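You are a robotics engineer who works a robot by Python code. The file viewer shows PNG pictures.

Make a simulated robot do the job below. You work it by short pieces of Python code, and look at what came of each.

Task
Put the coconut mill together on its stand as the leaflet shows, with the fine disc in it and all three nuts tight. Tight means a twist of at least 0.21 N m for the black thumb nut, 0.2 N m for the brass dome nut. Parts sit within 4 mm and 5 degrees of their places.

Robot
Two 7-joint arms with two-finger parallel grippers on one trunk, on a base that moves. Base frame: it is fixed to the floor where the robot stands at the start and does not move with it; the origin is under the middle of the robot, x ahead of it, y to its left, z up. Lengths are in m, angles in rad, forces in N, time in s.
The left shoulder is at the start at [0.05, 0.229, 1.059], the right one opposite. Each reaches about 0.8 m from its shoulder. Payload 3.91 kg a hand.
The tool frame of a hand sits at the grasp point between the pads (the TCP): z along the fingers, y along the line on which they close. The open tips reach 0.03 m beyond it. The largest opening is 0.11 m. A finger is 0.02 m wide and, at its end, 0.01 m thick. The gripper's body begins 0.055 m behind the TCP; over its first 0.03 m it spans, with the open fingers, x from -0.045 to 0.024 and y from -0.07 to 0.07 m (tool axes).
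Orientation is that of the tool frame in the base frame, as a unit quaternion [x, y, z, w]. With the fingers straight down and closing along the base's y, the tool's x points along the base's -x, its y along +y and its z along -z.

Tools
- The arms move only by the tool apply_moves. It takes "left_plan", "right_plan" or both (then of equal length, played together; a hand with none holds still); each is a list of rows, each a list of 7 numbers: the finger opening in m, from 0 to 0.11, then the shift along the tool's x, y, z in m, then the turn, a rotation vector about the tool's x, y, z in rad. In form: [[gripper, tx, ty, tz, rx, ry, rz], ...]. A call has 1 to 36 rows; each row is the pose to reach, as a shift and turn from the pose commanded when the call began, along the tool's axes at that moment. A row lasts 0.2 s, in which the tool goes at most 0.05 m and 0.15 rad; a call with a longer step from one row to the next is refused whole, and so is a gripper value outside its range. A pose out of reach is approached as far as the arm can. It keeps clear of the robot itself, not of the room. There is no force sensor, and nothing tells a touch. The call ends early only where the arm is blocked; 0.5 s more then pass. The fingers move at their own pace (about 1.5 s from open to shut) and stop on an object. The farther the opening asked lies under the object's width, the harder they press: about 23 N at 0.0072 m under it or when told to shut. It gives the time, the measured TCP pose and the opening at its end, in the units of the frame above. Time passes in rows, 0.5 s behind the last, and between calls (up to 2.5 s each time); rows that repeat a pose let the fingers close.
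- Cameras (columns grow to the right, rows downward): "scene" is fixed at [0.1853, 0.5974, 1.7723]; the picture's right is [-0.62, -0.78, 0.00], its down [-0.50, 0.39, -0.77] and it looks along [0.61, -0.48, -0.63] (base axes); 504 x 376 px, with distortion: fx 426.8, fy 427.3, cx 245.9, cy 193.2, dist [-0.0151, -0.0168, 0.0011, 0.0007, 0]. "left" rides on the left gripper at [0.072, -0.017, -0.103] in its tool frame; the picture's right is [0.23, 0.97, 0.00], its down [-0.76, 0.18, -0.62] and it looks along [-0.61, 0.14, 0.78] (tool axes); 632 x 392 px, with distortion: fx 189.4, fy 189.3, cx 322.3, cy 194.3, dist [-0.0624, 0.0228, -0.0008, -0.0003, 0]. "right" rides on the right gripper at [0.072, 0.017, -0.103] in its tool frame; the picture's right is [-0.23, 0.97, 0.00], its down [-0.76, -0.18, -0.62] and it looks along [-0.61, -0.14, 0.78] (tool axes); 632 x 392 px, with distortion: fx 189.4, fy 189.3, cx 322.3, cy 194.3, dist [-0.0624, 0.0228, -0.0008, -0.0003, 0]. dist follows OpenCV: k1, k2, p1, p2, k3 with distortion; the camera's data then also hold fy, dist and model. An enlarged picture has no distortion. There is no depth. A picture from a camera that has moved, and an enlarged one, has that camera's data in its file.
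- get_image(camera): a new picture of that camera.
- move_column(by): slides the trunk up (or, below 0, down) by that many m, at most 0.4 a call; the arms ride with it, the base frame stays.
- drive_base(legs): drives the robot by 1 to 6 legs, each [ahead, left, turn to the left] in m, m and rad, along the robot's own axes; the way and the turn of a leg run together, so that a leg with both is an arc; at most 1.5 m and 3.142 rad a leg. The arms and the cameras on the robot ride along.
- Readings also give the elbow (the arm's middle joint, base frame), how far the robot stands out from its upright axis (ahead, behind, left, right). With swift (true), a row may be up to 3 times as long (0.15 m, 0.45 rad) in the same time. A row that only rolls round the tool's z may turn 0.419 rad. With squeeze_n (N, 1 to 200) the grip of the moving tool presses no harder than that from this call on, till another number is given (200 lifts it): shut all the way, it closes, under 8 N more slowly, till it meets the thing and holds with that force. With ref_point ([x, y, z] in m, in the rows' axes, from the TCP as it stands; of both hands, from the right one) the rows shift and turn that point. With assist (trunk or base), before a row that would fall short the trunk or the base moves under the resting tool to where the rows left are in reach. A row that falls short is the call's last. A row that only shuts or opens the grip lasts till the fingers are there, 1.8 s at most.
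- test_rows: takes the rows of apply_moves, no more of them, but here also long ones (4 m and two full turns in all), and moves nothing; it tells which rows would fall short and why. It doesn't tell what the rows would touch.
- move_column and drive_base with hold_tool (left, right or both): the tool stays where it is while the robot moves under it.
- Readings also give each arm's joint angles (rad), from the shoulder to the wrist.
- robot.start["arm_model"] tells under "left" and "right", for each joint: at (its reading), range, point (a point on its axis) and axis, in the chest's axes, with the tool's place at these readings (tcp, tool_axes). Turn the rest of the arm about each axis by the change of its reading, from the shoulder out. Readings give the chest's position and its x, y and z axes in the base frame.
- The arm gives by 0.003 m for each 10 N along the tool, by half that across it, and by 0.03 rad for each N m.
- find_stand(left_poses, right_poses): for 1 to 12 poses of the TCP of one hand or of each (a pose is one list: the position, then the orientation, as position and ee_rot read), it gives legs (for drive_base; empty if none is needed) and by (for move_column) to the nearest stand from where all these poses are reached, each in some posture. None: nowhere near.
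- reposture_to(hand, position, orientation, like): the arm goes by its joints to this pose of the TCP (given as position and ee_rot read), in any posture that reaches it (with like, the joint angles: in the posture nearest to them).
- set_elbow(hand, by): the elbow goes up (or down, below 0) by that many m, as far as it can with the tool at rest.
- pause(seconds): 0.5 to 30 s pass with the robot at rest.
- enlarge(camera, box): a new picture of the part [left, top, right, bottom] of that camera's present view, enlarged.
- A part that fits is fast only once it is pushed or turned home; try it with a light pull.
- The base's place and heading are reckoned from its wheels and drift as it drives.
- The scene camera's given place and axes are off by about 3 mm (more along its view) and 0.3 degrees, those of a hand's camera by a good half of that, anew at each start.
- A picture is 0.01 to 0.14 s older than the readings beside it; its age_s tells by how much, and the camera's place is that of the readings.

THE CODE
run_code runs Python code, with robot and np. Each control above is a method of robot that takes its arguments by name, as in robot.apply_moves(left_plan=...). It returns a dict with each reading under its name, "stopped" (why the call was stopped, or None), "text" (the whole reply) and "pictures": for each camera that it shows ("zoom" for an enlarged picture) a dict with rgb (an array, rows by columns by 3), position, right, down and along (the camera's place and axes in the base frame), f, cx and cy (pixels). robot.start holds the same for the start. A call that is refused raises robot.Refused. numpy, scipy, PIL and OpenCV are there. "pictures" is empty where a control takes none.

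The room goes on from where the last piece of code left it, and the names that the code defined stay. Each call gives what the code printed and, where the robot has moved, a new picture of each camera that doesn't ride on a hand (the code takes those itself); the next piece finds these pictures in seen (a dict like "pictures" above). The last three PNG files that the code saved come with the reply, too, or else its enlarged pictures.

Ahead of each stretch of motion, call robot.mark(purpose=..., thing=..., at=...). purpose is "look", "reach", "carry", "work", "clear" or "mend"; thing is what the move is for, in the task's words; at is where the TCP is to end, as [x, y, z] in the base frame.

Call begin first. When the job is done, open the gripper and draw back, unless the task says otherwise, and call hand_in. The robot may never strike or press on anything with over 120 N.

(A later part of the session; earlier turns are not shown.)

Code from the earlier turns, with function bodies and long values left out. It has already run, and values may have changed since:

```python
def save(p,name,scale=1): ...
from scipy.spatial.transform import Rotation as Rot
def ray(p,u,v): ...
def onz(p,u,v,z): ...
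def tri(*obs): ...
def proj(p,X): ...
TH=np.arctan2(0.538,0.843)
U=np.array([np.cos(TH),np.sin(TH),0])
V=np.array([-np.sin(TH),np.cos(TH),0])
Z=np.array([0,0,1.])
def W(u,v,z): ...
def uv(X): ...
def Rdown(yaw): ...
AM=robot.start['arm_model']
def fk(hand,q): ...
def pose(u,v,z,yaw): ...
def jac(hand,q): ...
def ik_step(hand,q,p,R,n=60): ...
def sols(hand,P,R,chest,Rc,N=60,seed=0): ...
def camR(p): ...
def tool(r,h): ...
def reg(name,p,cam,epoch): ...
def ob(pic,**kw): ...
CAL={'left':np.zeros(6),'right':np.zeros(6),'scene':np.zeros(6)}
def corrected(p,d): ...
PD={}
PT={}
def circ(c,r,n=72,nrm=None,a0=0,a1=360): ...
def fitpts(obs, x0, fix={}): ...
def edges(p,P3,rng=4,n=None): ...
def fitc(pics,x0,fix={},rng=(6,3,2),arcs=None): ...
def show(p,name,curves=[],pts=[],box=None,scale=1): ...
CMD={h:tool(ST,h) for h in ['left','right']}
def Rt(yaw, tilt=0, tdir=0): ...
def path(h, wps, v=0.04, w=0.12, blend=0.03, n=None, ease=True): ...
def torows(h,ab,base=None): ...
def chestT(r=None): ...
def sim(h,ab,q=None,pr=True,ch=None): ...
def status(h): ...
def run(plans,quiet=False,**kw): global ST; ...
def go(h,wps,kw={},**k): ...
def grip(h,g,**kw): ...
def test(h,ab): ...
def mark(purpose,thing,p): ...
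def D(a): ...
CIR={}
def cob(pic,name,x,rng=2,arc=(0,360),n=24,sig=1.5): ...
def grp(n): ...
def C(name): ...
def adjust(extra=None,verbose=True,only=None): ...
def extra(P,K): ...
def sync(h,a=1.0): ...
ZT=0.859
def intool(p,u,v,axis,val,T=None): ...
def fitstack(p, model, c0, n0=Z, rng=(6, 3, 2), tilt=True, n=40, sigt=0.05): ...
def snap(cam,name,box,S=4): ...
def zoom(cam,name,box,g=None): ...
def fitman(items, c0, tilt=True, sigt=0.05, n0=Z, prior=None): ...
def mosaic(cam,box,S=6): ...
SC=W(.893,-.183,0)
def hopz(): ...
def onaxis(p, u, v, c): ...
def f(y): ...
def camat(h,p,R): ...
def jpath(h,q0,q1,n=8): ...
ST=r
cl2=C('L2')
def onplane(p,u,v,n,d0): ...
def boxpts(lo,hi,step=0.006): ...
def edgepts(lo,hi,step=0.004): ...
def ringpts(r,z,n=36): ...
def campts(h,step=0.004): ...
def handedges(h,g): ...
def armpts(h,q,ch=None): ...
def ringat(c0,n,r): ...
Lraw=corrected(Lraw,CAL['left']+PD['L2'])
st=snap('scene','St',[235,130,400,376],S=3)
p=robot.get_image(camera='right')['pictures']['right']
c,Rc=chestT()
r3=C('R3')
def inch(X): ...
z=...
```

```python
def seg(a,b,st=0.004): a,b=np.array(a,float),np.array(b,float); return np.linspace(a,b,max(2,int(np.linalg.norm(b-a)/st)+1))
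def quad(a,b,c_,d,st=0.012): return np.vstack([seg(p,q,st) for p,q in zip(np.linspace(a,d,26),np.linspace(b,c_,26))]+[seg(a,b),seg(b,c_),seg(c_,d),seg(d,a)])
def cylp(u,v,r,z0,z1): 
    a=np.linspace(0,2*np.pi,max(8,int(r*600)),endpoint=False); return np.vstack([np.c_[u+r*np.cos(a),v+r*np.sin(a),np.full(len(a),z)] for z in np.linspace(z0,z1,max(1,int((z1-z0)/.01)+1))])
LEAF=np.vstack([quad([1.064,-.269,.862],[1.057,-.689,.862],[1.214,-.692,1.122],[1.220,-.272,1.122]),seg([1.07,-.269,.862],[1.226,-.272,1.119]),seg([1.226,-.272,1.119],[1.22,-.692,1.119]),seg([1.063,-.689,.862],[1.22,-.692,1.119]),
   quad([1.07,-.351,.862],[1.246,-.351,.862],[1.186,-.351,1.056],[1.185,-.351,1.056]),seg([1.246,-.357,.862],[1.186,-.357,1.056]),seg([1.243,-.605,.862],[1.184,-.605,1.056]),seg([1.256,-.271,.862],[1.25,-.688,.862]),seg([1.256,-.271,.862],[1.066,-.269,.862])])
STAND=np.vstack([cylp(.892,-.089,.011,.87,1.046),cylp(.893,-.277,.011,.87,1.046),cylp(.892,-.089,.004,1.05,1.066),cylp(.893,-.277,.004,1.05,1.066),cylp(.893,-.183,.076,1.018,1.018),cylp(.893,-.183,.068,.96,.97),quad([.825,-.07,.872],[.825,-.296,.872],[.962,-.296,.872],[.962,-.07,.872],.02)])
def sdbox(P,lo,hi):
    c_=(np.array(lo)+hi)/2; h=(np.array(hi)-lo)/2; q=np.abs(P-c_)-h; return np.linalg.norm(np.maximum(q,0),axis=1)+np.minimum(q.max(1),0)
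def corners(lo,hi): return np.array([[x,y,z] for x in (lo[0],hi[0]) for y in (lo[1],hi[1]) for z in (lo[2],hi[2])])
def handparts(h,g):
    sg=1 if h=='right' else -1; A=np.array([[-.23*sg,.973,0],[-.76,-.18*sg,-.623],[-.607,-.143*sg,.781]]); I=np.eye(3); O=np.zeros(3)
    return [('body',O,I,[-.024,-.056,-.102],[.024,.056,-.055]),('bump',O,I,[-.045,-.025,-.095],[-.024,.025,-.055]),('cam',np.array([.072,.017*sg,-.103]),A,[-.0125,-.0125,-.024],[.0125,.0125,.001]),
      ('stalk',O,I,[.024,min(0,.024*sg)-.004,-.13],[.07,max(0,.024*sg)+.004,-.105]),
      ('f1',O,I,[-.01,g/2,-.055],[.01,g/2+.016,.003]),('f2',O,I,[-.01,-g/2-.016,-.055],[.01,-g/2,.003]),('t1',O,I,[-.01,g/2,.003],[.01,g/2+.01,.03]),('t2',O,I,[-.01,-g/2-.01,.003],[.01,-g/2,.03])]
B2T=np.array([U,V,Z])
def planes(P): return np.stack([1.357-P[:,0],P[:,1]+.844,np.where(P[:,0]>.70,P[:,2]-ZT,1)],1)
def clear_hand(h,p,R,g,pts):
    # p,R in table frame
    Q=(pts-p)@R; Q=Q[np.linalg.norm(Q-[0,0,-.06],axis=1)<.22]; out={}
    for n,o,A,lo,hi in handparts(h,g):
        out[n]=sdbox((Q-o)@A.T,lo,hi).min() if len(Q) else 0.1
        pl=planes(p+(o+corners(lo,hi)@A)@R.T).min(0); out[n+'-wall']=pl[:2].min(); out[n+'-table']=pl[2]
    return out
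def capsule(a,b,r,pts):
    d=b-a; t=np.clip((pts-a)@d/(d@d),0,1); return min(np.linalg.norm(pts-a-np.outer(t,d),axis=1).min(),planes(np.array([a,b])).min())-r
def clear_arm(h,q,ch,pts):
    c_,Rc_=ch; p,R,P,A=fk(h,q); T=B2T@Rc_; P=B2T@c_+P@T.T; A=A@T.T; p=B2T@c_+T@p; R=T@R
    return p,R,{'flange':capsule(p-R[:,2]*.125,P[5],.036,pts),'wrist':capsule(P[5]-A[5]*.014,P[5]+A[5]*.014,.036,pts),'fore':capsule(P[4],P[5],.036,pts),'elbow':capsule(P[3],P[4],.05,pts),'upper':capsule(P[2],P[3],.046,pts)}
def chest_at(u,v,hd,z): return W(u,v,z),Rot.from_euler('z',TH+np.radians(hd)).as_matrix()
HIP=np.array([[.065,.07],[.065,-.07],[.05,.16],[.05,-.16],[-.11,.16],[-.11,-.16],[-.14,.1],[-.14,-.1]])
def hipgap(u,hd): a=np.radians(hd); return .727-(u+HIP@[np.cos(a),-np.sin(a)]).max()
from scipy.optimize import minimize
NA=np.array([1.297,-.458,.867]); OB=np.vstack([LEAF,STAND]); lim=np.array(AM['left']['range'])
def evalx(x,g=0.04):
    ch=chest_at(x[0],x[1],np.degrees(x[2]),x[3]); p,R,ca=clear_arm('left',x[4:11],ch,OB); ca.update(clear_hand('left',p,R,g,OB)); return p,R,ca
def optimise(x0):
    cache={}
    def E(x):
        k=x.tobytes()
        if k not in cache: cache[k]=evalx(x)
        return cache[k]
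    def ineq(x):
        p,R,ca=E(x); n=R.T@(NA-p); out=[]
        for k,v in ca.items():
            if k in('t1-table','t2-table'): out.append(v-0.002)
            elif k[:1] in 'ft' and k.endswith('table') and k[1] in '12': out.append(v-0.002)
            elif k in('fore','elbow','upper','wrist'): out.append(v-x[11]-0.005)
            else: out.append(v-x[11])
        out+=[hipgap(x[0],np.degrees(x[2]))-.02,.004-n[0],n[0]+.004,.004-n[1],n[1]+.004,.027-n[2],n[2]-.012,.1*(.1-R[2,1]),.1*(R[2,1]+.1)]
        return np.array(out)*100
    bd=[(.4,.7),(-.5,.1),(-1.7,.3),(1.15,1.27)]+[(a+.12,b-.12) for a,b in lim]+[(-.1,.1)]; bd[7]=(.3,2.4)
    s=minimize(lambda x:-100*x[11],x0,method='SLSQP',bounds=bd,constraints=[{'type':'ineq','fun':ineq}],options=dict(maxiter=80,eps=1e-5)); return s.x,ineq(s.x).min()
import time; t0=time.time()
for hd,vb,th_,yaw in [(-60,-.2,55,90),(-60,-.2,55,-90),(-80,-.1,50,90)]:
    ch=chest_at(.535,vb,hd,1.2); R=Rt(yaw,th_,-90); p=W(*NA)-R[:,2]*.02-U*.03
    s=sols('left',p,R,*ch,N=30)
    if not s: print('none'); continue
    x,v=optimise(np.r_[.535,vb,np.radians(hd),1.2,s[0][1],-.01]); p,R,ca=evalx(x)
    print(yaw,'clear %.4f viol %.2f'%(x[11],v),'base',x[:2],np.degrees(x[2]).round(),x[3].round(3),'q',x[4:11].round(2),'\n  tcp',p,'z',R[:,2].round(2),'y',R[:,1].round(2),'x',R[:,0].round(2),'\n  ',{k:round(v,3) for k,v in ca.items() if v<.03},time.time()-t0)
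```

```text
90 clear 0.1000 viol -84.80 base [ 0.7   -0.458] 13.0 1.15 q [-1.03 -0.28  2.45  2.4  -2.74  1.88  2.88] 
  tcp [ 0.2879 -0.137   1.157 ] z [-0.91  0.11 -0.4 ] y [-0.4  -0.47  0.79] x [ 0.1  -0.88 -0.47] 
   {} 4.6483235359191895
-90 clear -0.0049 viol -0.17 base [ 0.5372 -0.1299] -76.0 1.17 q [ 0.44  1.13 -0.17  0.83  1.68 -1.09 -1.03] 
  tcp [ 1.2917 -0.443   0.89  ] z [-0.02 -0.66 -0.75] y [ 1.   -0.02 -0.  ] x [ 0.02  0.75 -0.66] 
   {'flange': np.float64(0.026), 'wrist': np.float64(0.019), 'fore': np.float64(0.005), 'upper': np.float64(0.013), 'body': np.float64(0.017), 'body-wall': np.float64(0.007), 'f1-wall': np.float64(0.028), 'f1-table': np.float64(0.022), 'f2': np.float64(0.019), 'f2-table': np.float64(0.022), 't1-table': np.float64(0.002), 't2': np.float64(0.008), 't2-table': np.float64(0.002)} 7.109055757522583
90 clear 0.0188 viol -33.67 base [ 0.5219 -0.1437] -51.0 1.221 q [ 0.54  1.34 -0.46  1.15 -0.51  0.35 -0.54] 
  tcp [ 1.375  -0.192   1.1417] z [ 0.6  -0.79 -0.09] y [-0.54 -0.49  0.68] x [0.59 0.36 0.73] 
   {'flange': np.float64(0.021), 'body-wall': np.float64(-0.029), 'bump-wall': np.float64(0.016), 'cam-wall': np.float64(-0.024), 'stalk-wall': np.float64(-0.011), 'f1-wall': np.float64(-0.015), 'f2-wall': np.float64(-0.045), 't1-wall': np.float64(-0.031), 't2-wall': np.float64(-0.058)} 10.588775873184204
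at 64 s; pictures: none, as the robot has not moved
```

```python
def Rside(theta,psi,roll=0,top=True):
    # table frame: fingers lean theta from vertical towards -V, turned psi towards the wall; closing line level but for roll
    a=np.radians(-90+psi); d=np.array([np.cos(a),np.sin(a),0]); t=np.radians(theta); z=d*np.sin(t)-Z*np.cos(t); x=(d*np.cos(t)+Z*np.sin(t))*(1 if top else -1)
    R=np.array([x,np.cross(z,x),z]).T; return R@Rot.from_euler('z',roll,degrees=True).as_matrix()
def grasp_at(N,R,g,du=0,depth=.02):
    p=N-R[:,2]*depth+np.array([du,0,0]); low=min((p+corners([-.01,-g/2-.01,.02],[.01,g/2+.01,.03])@R.T)[:,2]); return p+Z*(ZT+.002-low)
def hc_(h,p,R,g):
    ca=clear_hand(h,p,R,g,OB); ca['flange']=capsule(p-R[:,2]*.125,p-R[:,2]*.19,.036,OB)
    ca={k:v for k,v in ca.items() if not(k.endswith('table') and k[:2] in('t1','t2','f1','f2')) and k not in('t1','t2')}; k=min(ca,key=ca.get); return ca[k],k
def armfit(wr,u,v,hd,z,sw):
    a=np.radians(hd); s=np.array([u+.05*np.cos(a)-.229*np.sin(a),v+.05*np.sin(a)+.229*np.cos(a),z]); d=wr-s; L=np.linalg.norm(d)
    if L>.605: return -(L-.605)-.05,L
    e=d/L; t=(L*L+.311**2-.301**2)/(2*L); r=max(np.sqrt(max(.311**2-t*t,0))-.02,0); e1=np.cross(Z,e); e1/=np.linalg.norm(e1); e2=np.cross(e,e1)
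    el=s+e*t+r*(np.cos(sw)*e1+np.sin(sw)*e2); return min(capsule(el,wr,.036,OB),capsule(s,el,.05,OB)),L
def bestarm(wr):
    best=(-1,)
    for hd in (-45,-60,-75):
        u=.727-.02-(.727-hipgap(0,hd))
        for v in (-.3,-.2,-.1,0):
            for z in (1.12,1.17,1.22):
                for sw in (0,.6,1.2):
                    cl,L=armfit(wr,u,v,hd,z,sw)
                    if cl>best[0]: best=(round(cl,3),round(L,3),round(u,3),v,hd,z,sw)
    return best
for top in (True,False):
  for th_ in (40,50,57,63):
    for psi in (0,6,12):
        R=Rside(th_,psi,0,top); bb=max((hc_('left',p,R,.04)+(du,p) for du in (-.004,0,.004) for p in [grasp_at(NA,R,.04,du)]),key=lambda x:x[0])
        wr=bb[3]-R[:,2]*.19; print(top,th_,psi,'%.3f'%bb[0],bb[1:3],wr.round(3),bestarm(wr) if bb[0]>0.002 else '')
```

```text
True 40 0 0.008 ('body-wall', -0.004) [ 1.293 -0.323  1.036] (np.float64(-0.01), np.float64(0.543), np.float64(0.54), -0.2, -75, 1.12, 0)
True 40 6 0.011 ('body-wall', -0.004) [ 1.279 -0.324  1.036] (np.float64(-0.012), np.float64(0.554), np.float64(0.543), -0.2, -60, 1.12, 0)
True 40 12 0.015 ('body-wall', -0.004) [ 1.265 -0.326  1.036] (np.float64(-0.013), np.float64(0.552), np.float64(0.54), -0.1, -75, 1.12, 0)
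True 50 0 0.008 ('body-wall', -0.004) [ 1.293 -0.297  1.01 ] (np.float64(0.013), np.float64(0.542), np.float64(0.54), -0.2, -75, 1.12, 0)
True 50 6 0.006 ('body', 0) [ 1.28  -0.298  1.01 ] (np.float64(0.01), np.float64(0.53), np.float64(0.54), -0.2, -75, 1.12, 0)
True 50 12 0.006 ('body', 0.004) [ 1.268 -0.301  1.01 ] (np.float64(0.005), np.float64(0.561), np.float64(0.54), -0.1, -75, 1.17, 0)
True 57 0 0.006 ('body', -0.004) [ 1.293 -0.282  0.989] (np.float64(0.021), np.float64(0.577), np.float64(0.543), -0.2, -60, 1.17, 0)
True 57 6 0.005 ('body', 0.004) [ 1.283 -0.283  0.989] (np.float64(0.018), np.float64(0.548), np.float64(0.54), -0.2, -75, 1.17, 0)
True 57 12 0.000 ('body', 0.004) [ 1.264 -0.286  0.989] 
True 63 0 0.004 ('body-wall', 0) [ 1.297 -0.271  0.97 ] (np.float64(0.024), np.float64(0.589), np.float64(0.54), -0.1, -75, 1.17, 0.6)
True 63 6 0.001 ('body', 0.004) [ 1.281 -0.272  0.97 ] 
True 63 12 -0.004 ('body', 0.004) [ 1.262 -0.275  0.97 ] 
False 40 0 0.008 ('body-wall', -0.004) [ 1.293 -0.323  1.036] (np.float64(-0.01), np.float64(0.543), np.float64(0.54), -0.2, -75, 1.12, 0)
False 40 6 0.011 ('body-wall', -0.004) [ 1.279 -0.324  1.036] (np.float64(-0.012), np.float64(0.554), np.float64(0.543), -0.2, -60, 1.12, 0)
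False 40 12 0.015 ('body-wall', -0.004) [ 1.265 -0.326  1.036] (np.float64(-0.013), np.float64(0.552), np.float64(0.54), -0.1, -75, 1.12, 0)
False 50 0 0.008 ('body-wall', -0.004) [ 1.293 -0.297  1.01 ] (np.float64(0.013), np.float64(0.542), np.float64(0.54), -0.2, -75, 1.12, 0)
False 50 6 0.006 ('body', 0) [ 1.28  -0.298  1.01 ] (np.float64(0.01), np.float64(0.53), np.float64(0.54), -0.2, -75, 1.12, 0)
False 50 12 0.006 ('body', 0.004) [ 1.268 -0.301  1.01 ] (np.float64(0.005), np.float64(0.561), np.float64(0.54), -0.1, -75, 1.17, 0)
False 57 0 0.006 ('cam-table', -0.004) [ 1.293 -0.282  0.989] (np.float64(0.021), np.float64(0.577), np.float64(0.543), -0.2, -60, 1.17, 0)
False 57 6 0.005 ('body', 0.004) [ 1.283 -0.283  0.989] (np.float64(0.018), np.float64(0.548), np.float64(0.54), -0.2, -75, 1.17, 0)
False 57 12 0.000 ('body', 0.004) [ 1.264 -0.286  0.989] 
False 63 0 -0.012 ('cam-table', -0.004) [ 1.293 -0.271  0.97 ] 
False 63 6 -0.012 ('cam-table', -0.004) [ 1.273 -0.272  0.97 ] 
False 63 12 -0.012 ('cam-table', -0.004) [ 1.254 -0.275  0.97 ]
at 64 s; pictures: none, as the robot has not moved
```

```python
sync('left',0.4)
FD=W(1.0885,-.0934,0); Rg=Rt(-130)
ab=path('left',[(FD+Z*0.975,Rg,0.04),(FD+Z*0.935,Rg,0.04)]); print(len(ab),test('left',ab)); o=sim('left',ab+[(FD+Z*.8945,Rg,.04)])
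print(clear_arm('left',o[-1][0],chestT(),OB)[2])
mark('reach','fine disc',FD+Z*0.8945)
run({'left':ab})
print(clear_arm('left',ST['left_joint angles'],chestT(),OB)[2])
cl3=snap('left','L3',[200,0,470,225],S=5); save(cl3,'b.png')
p=robot.get_image(camera='left')['pictures']['left']; save(p,'left.png',2)
```

```text
9 every row is in reach
0 [ 1.38  0.38 -1.14  0.67  1.6  -1.37 -2.49] el [0.861 0.09  1.19 ] wr [1.158 0.043 1.204] err 0.0000
2 [ 1.35  0.45 -1.24  0.94  1.5  -1.38 -2.12] el [0.852 0.11  1.182] wr [ 1.131 -0.     1.196] err 0.0000
4 [ 1.35  0.45 -1.33  1.1   1.41 -1.45 -1.8 ] el [0.851 0.11  1.179] wr [ 1.108 -0.047  1.184] err 0.0000
6 [ 1.33  0.41 -1.4   1.17  1.35 -1.53 -1.55] el [0.855 0.098 1.172] wr [ 1.091 -0.088  1.161] err 0.0000
8 [ 1.28  0.39 -1.43  1.14  1.32 -1.48 -1.54] el [0.853 0.091 1.157] wr [ 1.089 -0.093  1.125] err 0.0000
9 [ 1.22  0.36 -1.45  1.07  1.29 -1.41 -1.57] el [0.851 0.082 1.139] wr [ 1.089 -0.093  1.085] err 0.0000
{'flange': np.float64(0.10306931105311773), 'wrist': np.float64(0.10692052315428982), 'fore': np.float64(0.09091407956740444), 'elbow': np.float64(0.08865219822300714), 'upper': np.float64(0.14105123357098365)}
left t 66.2 tcp [ 1.089  -0.0934  0.936 ] err mm [ 0.5 -0.   1. ] mrad [ 2.  0. -2.] grip 0.0401 
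   q [1.3, 0.389, -1.47, 1.138, 1.342, -1.463, -1.536] elbow [0.854 0.091 1.163] chest [ 0.525 -0.239  1.239] stopped None
{'flange': np.float64(0.10981062492489924), 'wrist': np.float64(0.1299085088837877), 'fore': np.float64(0.10997953202226807), 'elbow': np.float64(0.1090109757138746), 'upper': np.float64(0.15968873155232383)}
at 66 s; pictures: scene, b.png, left.png
```

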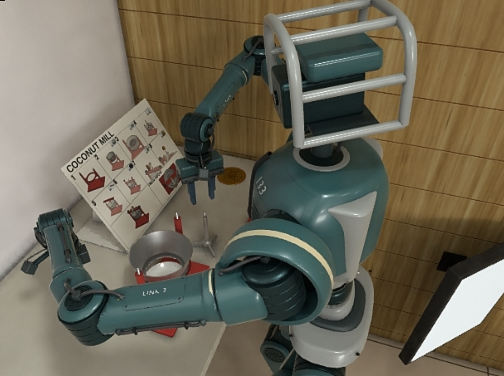

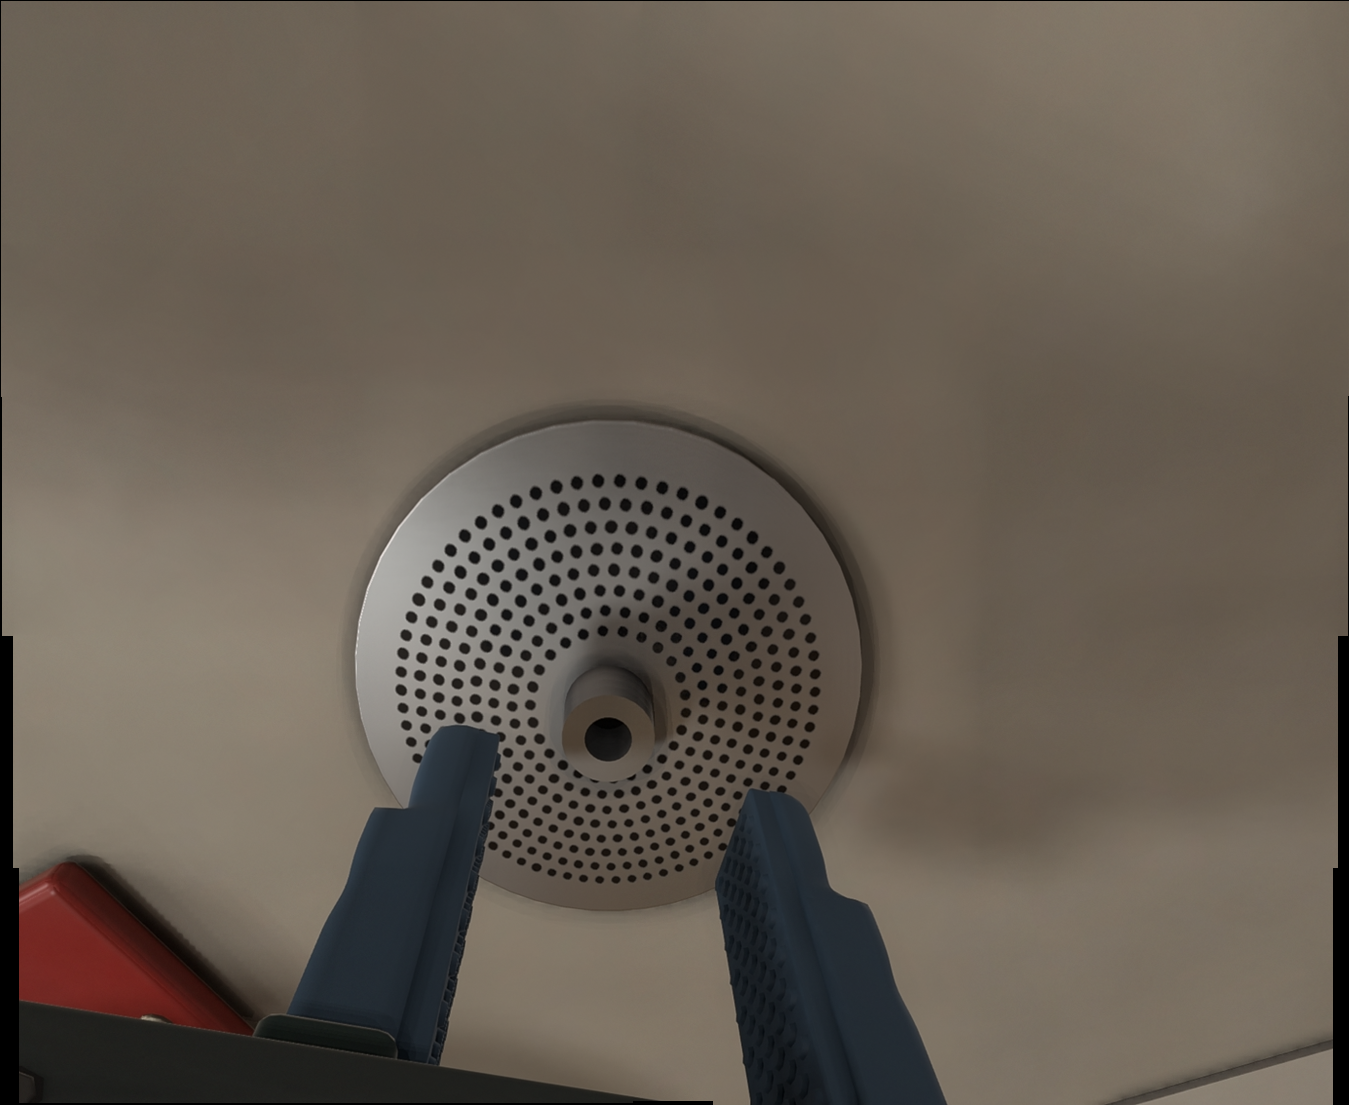

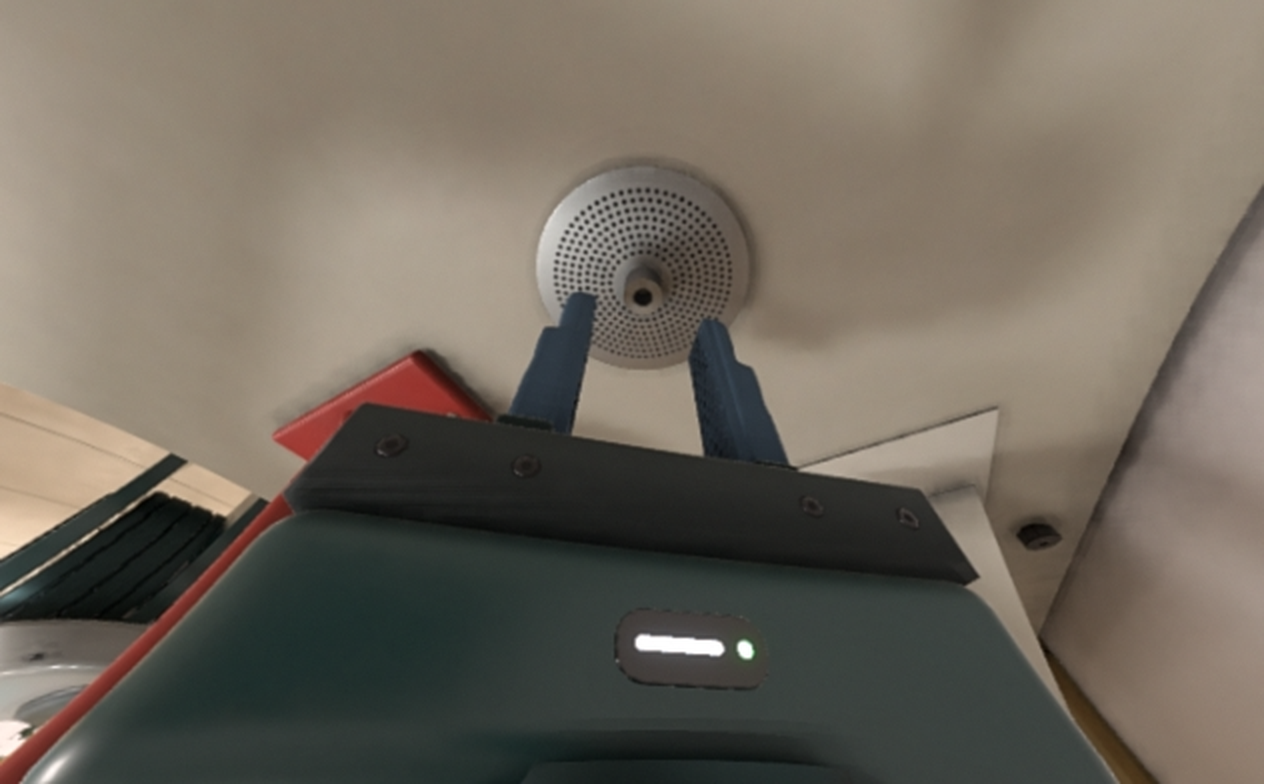

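```python
z=zoom('left','L3a',[455,195,575,300],'L3'); save(z,'a.png',2)
ob('L3',fine=(608,739)); 
x,e=fitc([cl3],CIR['disc'],fix={3:CIR['disc'][3]},rng=(8,4,2)); print(x,e); cob('L3','disc',x)
print(uv(onz(cl3,608,739,.8773)))
t,R=tool(ST,'left'); print('tips',intool(cl3,499,735,0,.01,(t,R)),intool(cl3,752,790,0,.01,(t,R)))
```

```text
[ 1.0883 -0.0926  0.8639  0.0514] 0.15523169998912095
[ 1.0871 -0.0933  0.8773]
tips [ 0.01   -0.0211  0.0272] [0.01   0.0198 0.0269]
at 66 s; pictures: a.png
```

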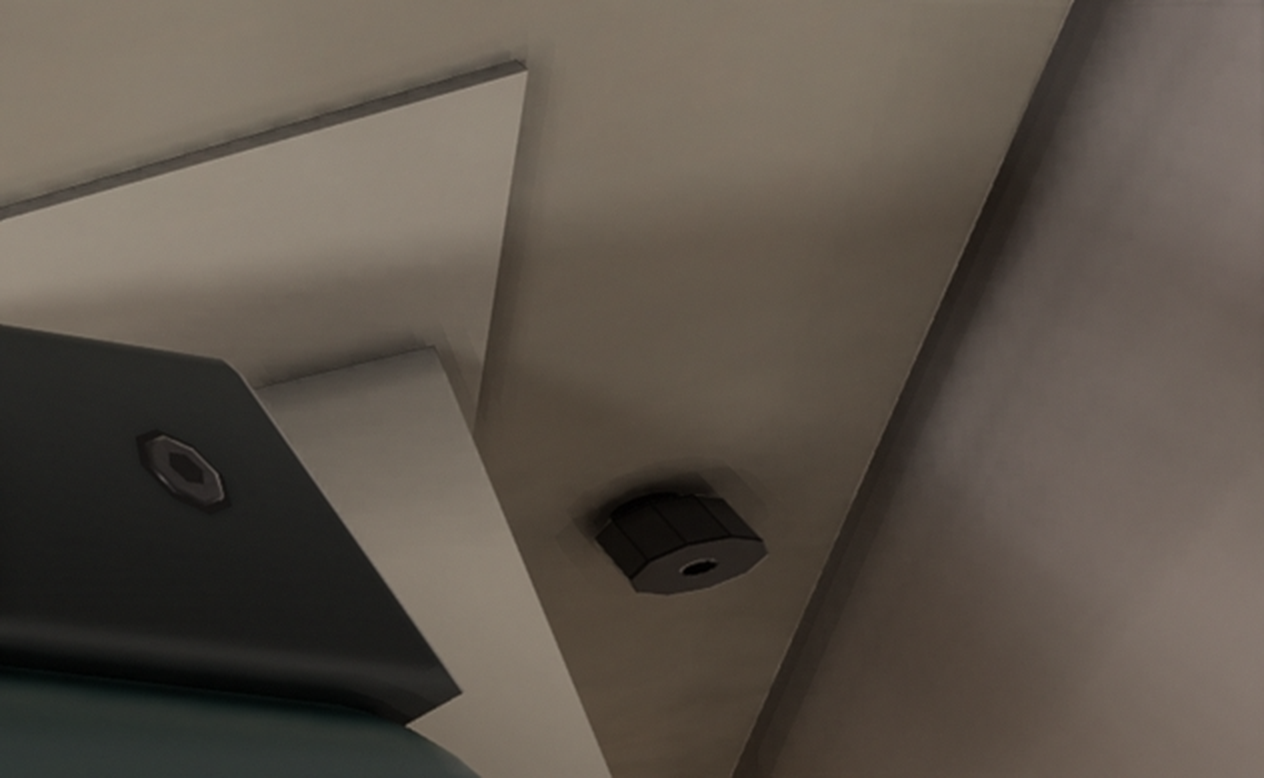

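```python
ob('L3a',nutA=(699/2,567/2),footL=(527/2,70/2,2),fin1=(434/2,347/2,2))
adjust(extra,only=['studL','studR','fine','footL','fin1','wc2','nutA','disc'])
sync('left',0.5); FD=W(*uv(PT['fine'])[:2],0)
go('left',[(FD+Z*0.8955,Rg,0.03)],v=0.02)
run({'left':[(*CMD['left'],0.0)]*3})
mark('carry','fine disc',SC+Z*0.99)
go('left',[(FD+Z*0.9155,)],v=0.015)
cl4=snap('left','L4',[230,70,420,225],S=5); save(cl4,'b.png')
```

```text
rms 0.62 cost 49.6
  big ('R1', 'sNL', 1801, 39, 1.2) [-2.0149  3.5362]
  big ('R3', 'bl1', 1283, 845, 2) [-0.0458  3.1019]
left [-0.1 -0.3  0.4 -0.3  1.2  0.4]
right [-0.4 -1.7 -2.1 -1.3  0.  -0.6]
scene [ 6.2  7.4 -0.8  2.8 -5.4 -4.2]
 pd L3 [ 0.3 -0.4  0.1 -0.3  2.2  1. ]
 pd R1 [-0.4 -0.5 -0.3 -0.8  0.1 -0.7]
 pd R2 [ 0.1 -0.9  0.3  1.   0.5  0.9]
 pd R3 [ 0.   0.4  0.5 -2.1 -0.7  0.4]
 pd R7 [ 0.1  0.1 -0.   1.   0.8 -0.6]
 pd R9 [ 0.1  0.4 -1.2 -0.6 -0.6 -0.7]
fin1 [ 1.2446 -0.3529  0.8628]
fine [ 1.0883 -0.093   0.878 ]
footL [ 1.2558 -0.2714  0.8617]
nutA [ 1.2968 -0.4571  0.8738]
studL [ 0.892  -0.0892  1.0653]
studR [ 0.8931 -0.2772  1.0653]
wc2 [ 1.3596 -0.846   1.0255]
disc [ 1.089  -0.093   0.863   0.0515]
left t 67.4 tcp [ 1.0893 -0.0928  0.8938] err mm [ 1.1  0.2 -1.7] mrad [ 2.  0. -2.] grip 0.0307 
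   q [1.234, 0.361, -1.482, 1.07, 1.307, -1.393, -1.566] elbow [0.849 0.082 1.14 ] chest [ 0.524 -0.239  1.239] stopped None
left t 68.6 tcp [ 1.0893 -0.0928  0.8937] err mm [ 1.1  0.2 -1.8] mrad [ 2.  0. -2.] grip 0.0167 
   q [1.234, 0.361, -1.482, 1.07, 1.307, -1.393, -1.566] elbow [0.85  0.084 1.144] chest [ 0.524 -0.239  1.239] stopped None
left t 69.6 tcp [ 1.0882 -0.0929  0.9147] err mm [-0.1  0.1 -0.8] mrad [ 2.  0. -2.] grip 0.0167 
   q [1.262, 0.379, -1.466, 1.108, 1.316, -1.433, -1.552] elbow [0.85  0.086 1.149] chest [ 0.524 -0.239  1.239] stopped None
at 70 s; pictures: scene, b.png
```

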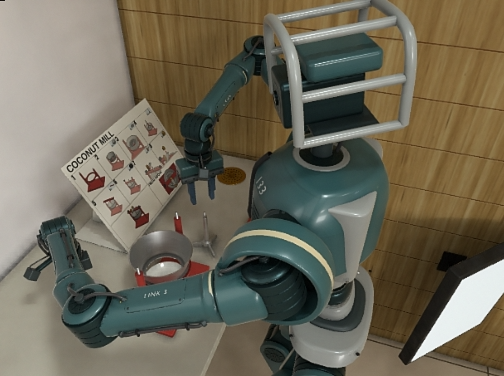

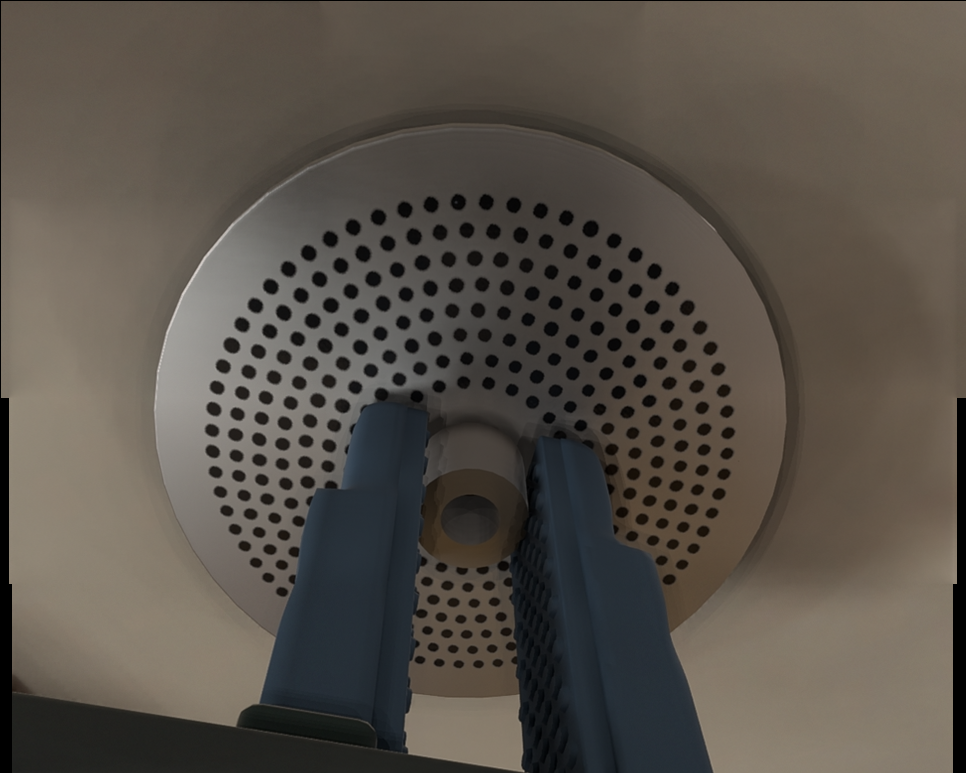

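```python
cl4=C('L4')
d4=fitstack(cl4,[(.0515,0,(0,360))],FD+Z*.8835,rng=(10,5,2,2),n=60); print(uv(d4[0]),uv(d4[1]),d4[2:])
p0,R0=CMD['left']; off=p0-d4[0]; print(uv(off))
SC=W(*(uv(PT['studL']+PT['studR'])/2)[:2],0); print(uv(SC))
ab=path('left',[(p0+Z*0.06,),(W(1.03,-.15,1.05)+off,),(SC+Z*1.05+off,Rt(-120)),(SC+Z*0.978+off,None,None,0.025)],v=0.035); print(test('left',ab)); o=sim('left',ab)
print(min(min(clear_arm('left',x[0],chestT(),OB)[2].values()) for x in o))
run({'left':ab})
cl5=snap('left','L5',[110,0,560,225],S=4); save(cl5,'b.png')
```

```text
[ 1.0876 -0.0935  0.8813] [0.0056 0.0046 1.    ] (0.4799451638095616, 51)
[0.0006 0.0004 0.0342]
[ 0.8926 -0.1832  0.    ]
every row is in reach
0 [ 1.28  0.38 -1.46  1.12  1.32 -1.45 -1.54] el [0.854 0.091 1.155] wr [ 1.088 -0.093  1.115] err 0.0000
3 [ 1.39  0.42 -1.41  1.3   1.39 -1.61 -1.42] el [0.858 0.102 1.191] wr [ 1.07  -0.111  1.2  ] err 0.0000
6 [ 1.49  0.41 -1.35  1.51  1.48 -1.75 -1.18] el [0.862 0.099 1.218] wr [ 1.021 -0.15   1.27 ] err 0.0000
9 [ 1.46  0.45 -1.33  1.87  1.53 -1.78 -0.74] el [0.857 0.111 1.212] wr [ 0.927 -0.175  1.274] err 0.0000
12 [ 1.37  0.45 -1.4   1.99  1.44 -1.72 -0.59] el [0.853 0.112 1.186] wr [ 0.893 -0.183  1.228] err 0.0000
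14 [ 1.33  0.46 -1.44  1.98  1.38 -1.68 -0.6 ] el [0.849 0.113 1.173] wr [ 0.893 -0.183  1.202] err 0.0000
0.0785989978603954
left t 72.9 tcp [ 0.8933 -0.181   1.0125] err mm [0.1 1.8 0.3] mrad [ 0. -2. -2.] grip 0.0167 
   q [1.358, 0.469, -1.461, 1.995, 1.4, -1.662, -0.599] elbow [0.849 0.116 1.18 ] chest [ 0.524 -0.24   1.236] stopped None
at 73 s; pictures: scene, b.png
```

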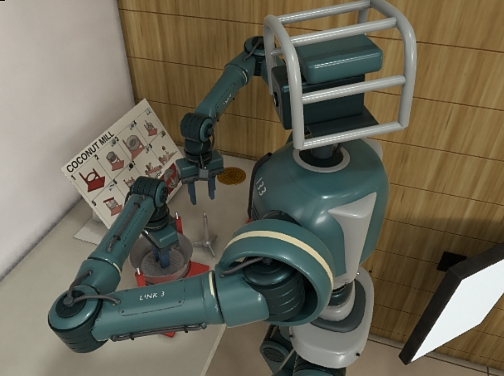

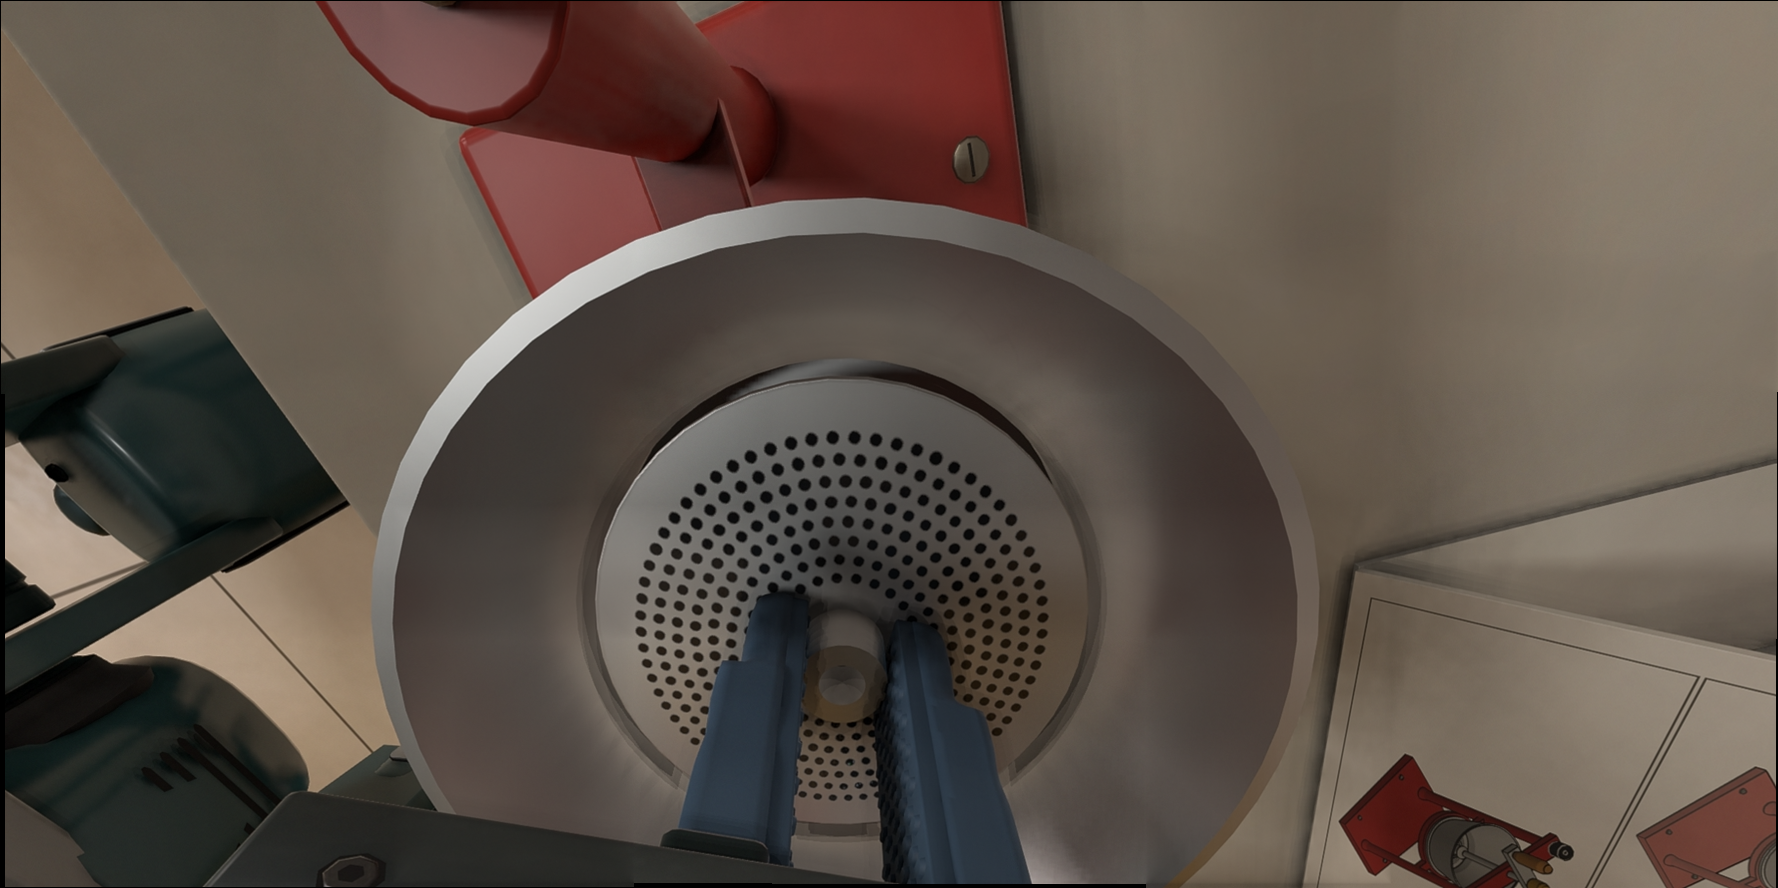

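```python
cl5=C('L5')
h5=fitman([(cl5,.0725,0,[(393,620),(405,520),(487,382),(585,302),(715,248),(865,233),(1005,258),(1130,316),(1225,403),(1280,500),(1297,620),(1270,735),(420,740)])],SC+Z*1.018,tilt=False)
h5=fitstack(cl5,[(.0725,0,(0,360)),(.076,0,(0,360))],h5[0],rng=(3,2),tilt=False,n=60); print(uv(h5[0]),h5[2:])
d5=fitstack(cl5,[(.0515,0,(0,360))],SC+Z*.978,rng=(10,5,2,2),n=60,sigt=.003); print(uv(d5[0]),uv(d5[1]),d5[2:])
print(uv(onz(cl5,971,160,.8727)),uv(PT['sFL']),'hub',uv(onz(cl5,841,684,d5[0][2]+.015)))
show(cl5,'a.png',[circ(h5[0],.0725),circ(d5[0],.0515,72,d5[1])],box=[350,180,1350,880],scale=1.3)
```

```text
[ 0.8923 -0.1834  1.0171] (0.42513162930325055, 48)
[ 0.8918 -0.1831  0.9793] [-0.0007 -0.0005  1.    ] (0.3578291553310209, 50)
[ 0.9481 -0.1138  0.8727] [ 0.9491 -0.1128  0.8728] hub [ 0.8918 -0.1829  0.9943]
at 73 s; pictures: a.png
```

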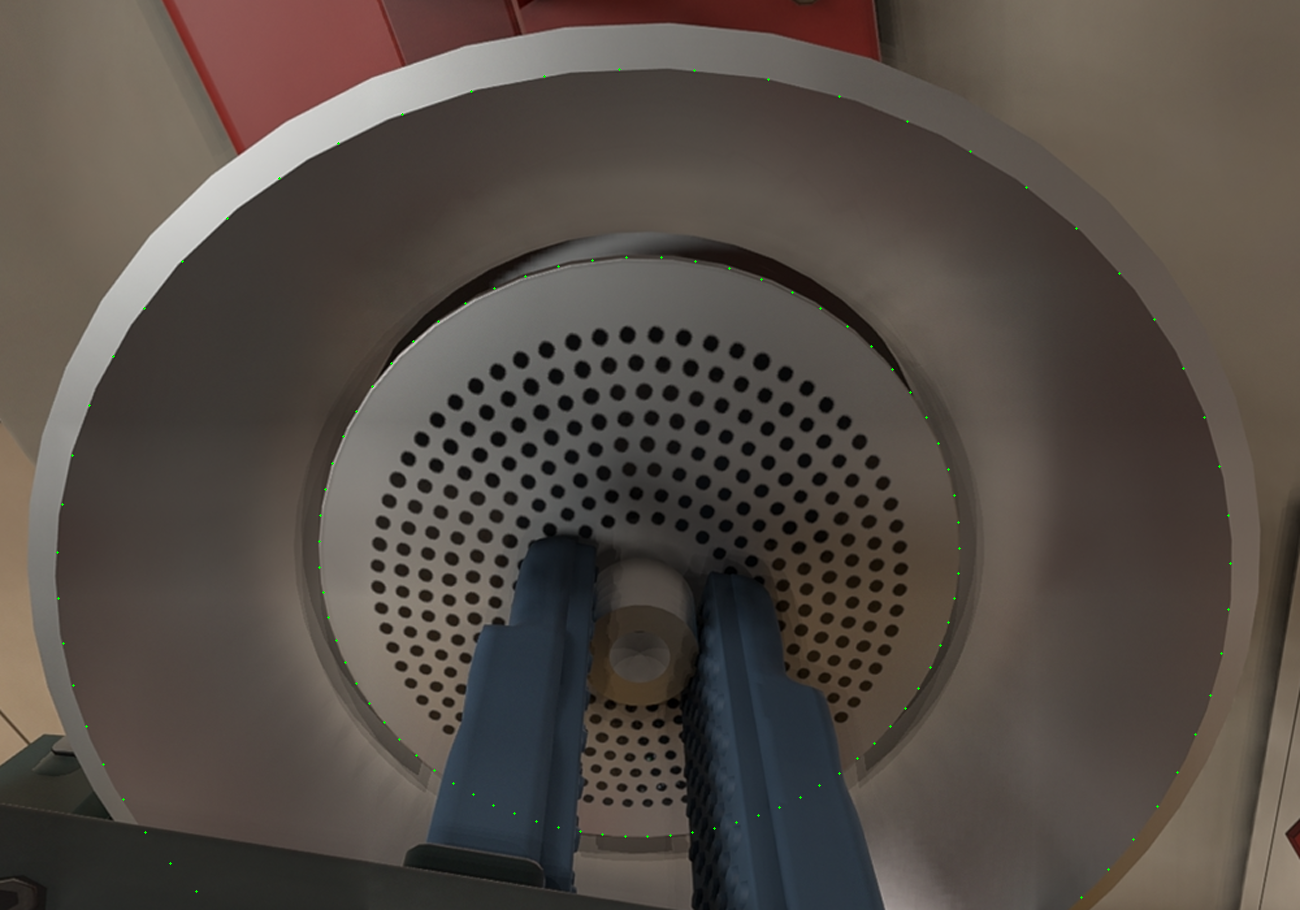

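```python
p0,R0=CMD['left']; d=(h5[0]-d5[0])*[1,1,0]
go('left',[(p0+d-Z*0.008,),(p0+d-Z*0.0245,)],v=0.007,blend=0.005)
cl6=snap('left','L6',[150,40,500,225],S=4)
h6=fitstack(cl6,[(.0725,0,(0,360)),(.076,0,(0,360))],h5[0],rng=(14,6,3,2),tilt=False,n=60); print(uv(h6[0]),h6[2:])
d6=fitstack(cl6,[(.0515,0,(0,360))],d5[0]+d-Z*.0235,rng=(8,5,2,2),n=60,sigt=.003); print(uv(d6[0]),uv(d6[1]),d6[2:])
show(cl6,'a.png',[circ(h6[0],.0725),circ(d6[0],.0515,72,d6[1])])
```

```text
left t 74.3 tcp [ 0.8922 -0.1837  0.9898] err mm [-1.5 -0.7  2.1] mrad [ 0. -2. -2.] grip 0.0167 
   q [1.318, 0.466, -1.492, 1.977, 1.347, -1.627, -0.609] elbow [0.849 0.113 1.166] chest [ 0.524 -0.24   1.236] stopped None
[ 0.8912 -0.1842  1.0165] (0.13125683874713678, 33)
[ 0.8913 -0.1849  0.9556] [-0.0025 -0.0027  1.    ] (0.40788751816888186, 43)
at 74 s; pictures: scene, a.png
```

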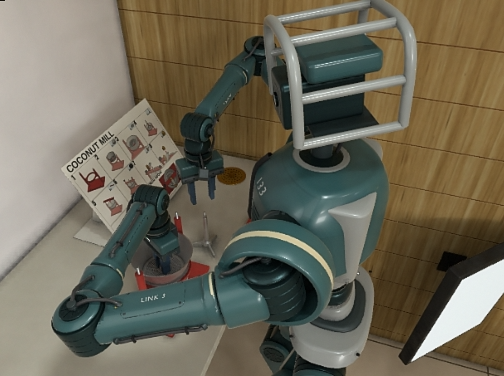

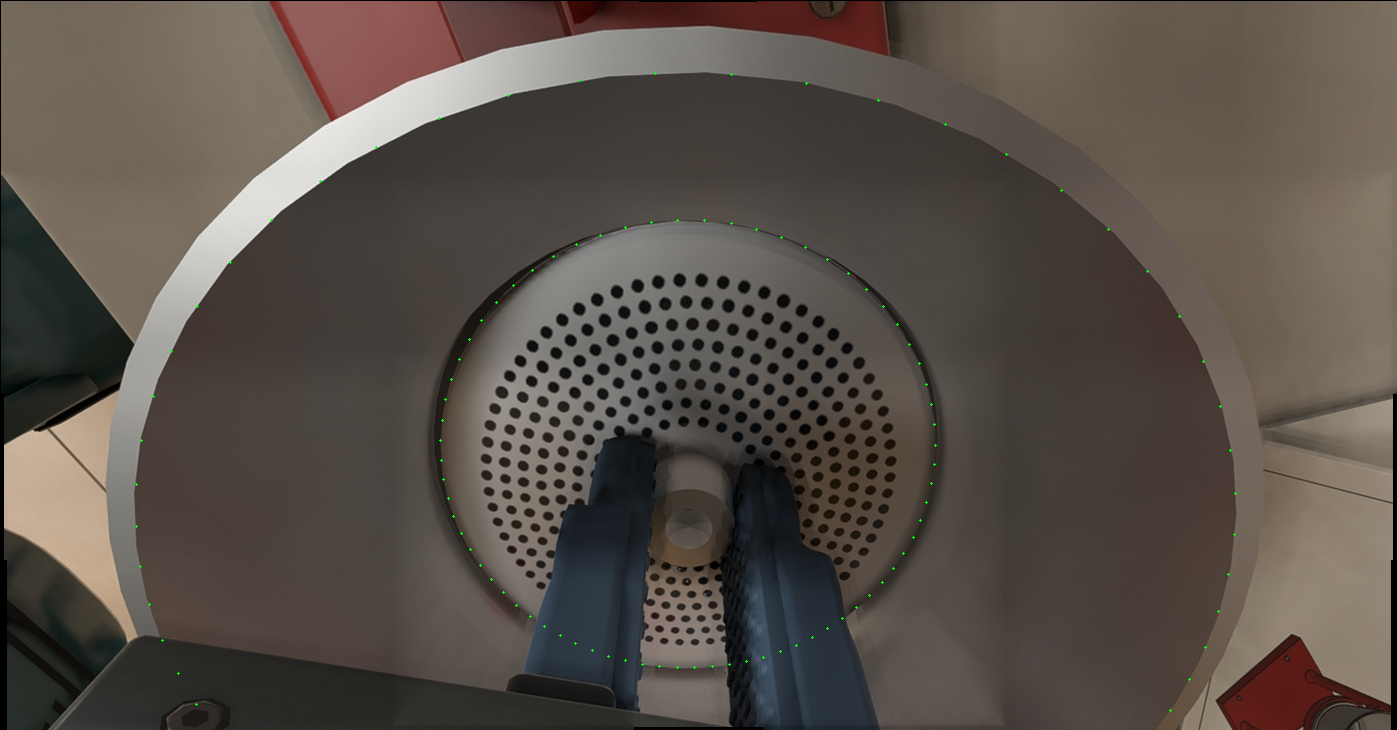

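```python
p0,R0=CMD['left']
Rp=Rt(90,50,-90); pp=W(0.96,0.03,1.09)
ab=path('left',[(p0+Z*0.002,None,0.04,0.0015),(p0+Z*0.125,None,0.04),(W(.93,-.06,1.13),Rt(-20,15,-90),0.04),(pp,Rp,0.04)],v=0.045,w=0.28)
print(len(ab)); o=sim('left',ab)
print(robot.test_rows(left_plan=torows('left',ab))['text'])
for x,a in zip(o,ab):
    p,R,ca=clear_arm('left',x[0],chestT(),OB); ca.update(clear_hand('left',p,R,a[2],OB)); k=min(ca,key=ca.get); print(k,round(ca[k],3),end='; ')
print(proj(camat('left',pp,Rp),np.array([SC+Z*.97,SC+Z*1.09,PT['studL'],PT['studR']])))
```

```text
19
0 [ 1.32  0.46 -1.49  1.97  1.35 -1.63 -0.61] el [0.847 0.114 1.166] wr [ 0.894 -0.183  1.178] err 0.0000
3 [ 1.46  0.45 -1.36  1.99  1.55 -1.76 -0.58] el [0.856 0.11  1.209] wr [ 0.894 -0.183  1.265] err 0.0000
6 [ 1.5   0.6  -1.25  1.97  1.7  -1.78 -0.12] el [0.836 0.152 1.224] wr [ 0.917 -0.125  1.308] err 0.0000
9 [ 1.47  0.84 -1.2   1.98  1.76 -1.69  0.49] el [0.79  0.21  1.222] wr [ 0.93  -0.041  1.312] err 0.0000
12 [ 1.41  0.99 -1.18  1.86  1.91 -1.61  1.02] el [0.753 0.24  1.214] wr [0.961 0.037 1.293] err 0.0000
15 [ 1.3   1.13 -1.19  1.73  2.14 -1.46  1.5 ] el [0.714 0.263 1.204] wr [0.976 0.122 1.247] err 0.0000
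18 [ 1.22  1.25 -1.22  1.71  2.29 -1.28  1.88] el [0.678 0.28  1.204] wr [0.96  0.176 1.212] err 0.0000
left hand would fall short: row 17, 18, 19 (row 17: joint 7 at its end (1 is at the shoulder); short by 0.003 m and 1.292 rad; another posture of the arm reaches the last pose; with assist the robot looks for a place from which the rows are in reach)
cam 0.021; cam 0.028; f1 0.039; t1 0.052; t2 0.067; t2 0.059; t2 0.048; t2 0.04; t2 0.035; t2 0.036; t2 0.041; t2 0.046; t2 0.051; t2 0.06; t2 0.072; t1 0.08; t1 0.085; t1 0.09; t1 0.093; [[370.8065  80.4308]
 [424.15   -15.6109]
 [403.5926  86.9973]
 [412.0519 -48.0053]]
at 74 s; pictures: scene
```

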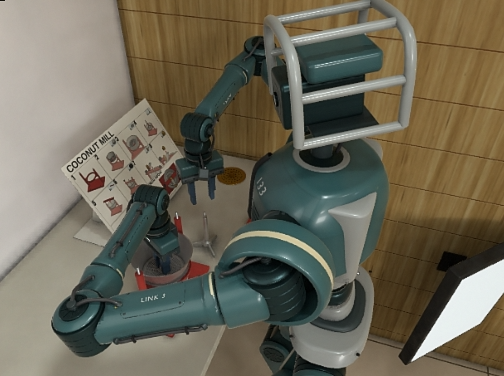

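```python
def torows(h,ab,base=None):
    p0,R0=base or CMD[h]; out=[]; prev=np.zeros(3)
    for p,R,g in ab:
        rv=Rot.from_matrix(R0.T@R).as_rotvec(); a=np.linalg.norm(rv)
        if a>1e-9: rv=min((rv*(1+2*np.pi*k/a) for k in (-1,0,1)),key=lambda r:np.linalg.norm(r-prev))
        prev=rv; out.append([round(float(g),5)]+[round(float(x),6) for x in R0.T@(p-p0)]+[round(float(x),6) for x in rv])
    return out
Rp=Rt(90,68,-95); pp=W(0.95,0.03,1.15)
ab=[(p0,R0,0.04)]+path('left',[(p0+Z*0.002,None,0.04,0.0015),(p0+Z*0.125,None,0.04),(W(.93,-.06,1.15),Rt(-20,22,-90),0.04),(pp,Rp,0.04)],v=0.045,w=0.26)
ab=[(p,R,0.04) for p,R,g in ab]
t_=robot.test_rows(left_plan=torows('left',ab))['text']; print(t_); o=sim('left',ab)
print(proj(camat('left',pp,Rp),np.array([SC+Z*.97,SC+Z*1.09,PT['studL'],PT['studR']])))
if 'every row' in t_:
    mark('clear','fine disc',pp)
    run({'left':ab},swift=True)
    cl7=snap('left','L7',[300,0,480,170],S=6); save(cl7,'b.png',1.3)
    s=zoom('scene','S10',[120,222,204,297]); save(s,'a.png',2)
```

```text
every row is in reach
0 [ 1.32  0.46 -1.49  1.97  1.35 -1.63 -0.61] el [0.847 0.114 1.166] wr [ 0.894 -0.183  1.178] err 0.0000
4 [ 1.45  0.45 -1.37  1.99  1.53 -1.75 -0.58] el [0.856 0.11  1.206] wr [ 0.894 -0.183  1.26 ] err 0.0000
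8 [ 1.49  0.66 -1.21  1.96  1.76 -1.75 -0.04] el [0.826 0.167 1.222] wr [ 0.926 -0.101  1.315] err 0.0000
12 [ 1.46  0.95 -1.13  1.95  1.87 -1.6   0.66] el [0.763 0.234 1.222] wr [0.935 0.009 1.325] err 0.0000
16 [ 1.37  1.06 -1.15  1.69  2.26 -1.6   1.19] el [0.735 0.253 1.211] wr [0.988 0.108 1.285] err 0.0000
20 [ 1.25  1.25 -1.2   1.62  2.62 -1.4   1.75] el [0.681 0.279 1.206] wr [0.97  0.2   1.225] err 0.0000
21 [ 1.24  1.27 -1.21  1.62  2.64 -1.38  1.8 ] el [0.675 0.281 1.207] wr [0.965 0.205 1.221] err 0.0000
[[327.0135 145.7907]
 [351.1494  93.992 ]
 [346.8113 150.5455]
 [343.4987  75.0632]]
left t 79.7 tcp [0.95   0.03   1.1485] err mm [ 0.   0.  -1.5] mrad [-3.  3. -4.] grip 0.0396 
   q [1.25, 1.267, -1.239, 1.613, 2.653, -1.374, 1.772] elbow [0.675 0.28  1.211] chest [ 0.524 -0.24   1.24 ] stopped None
at 80 s; pictures: scene, b.png, a.png
```

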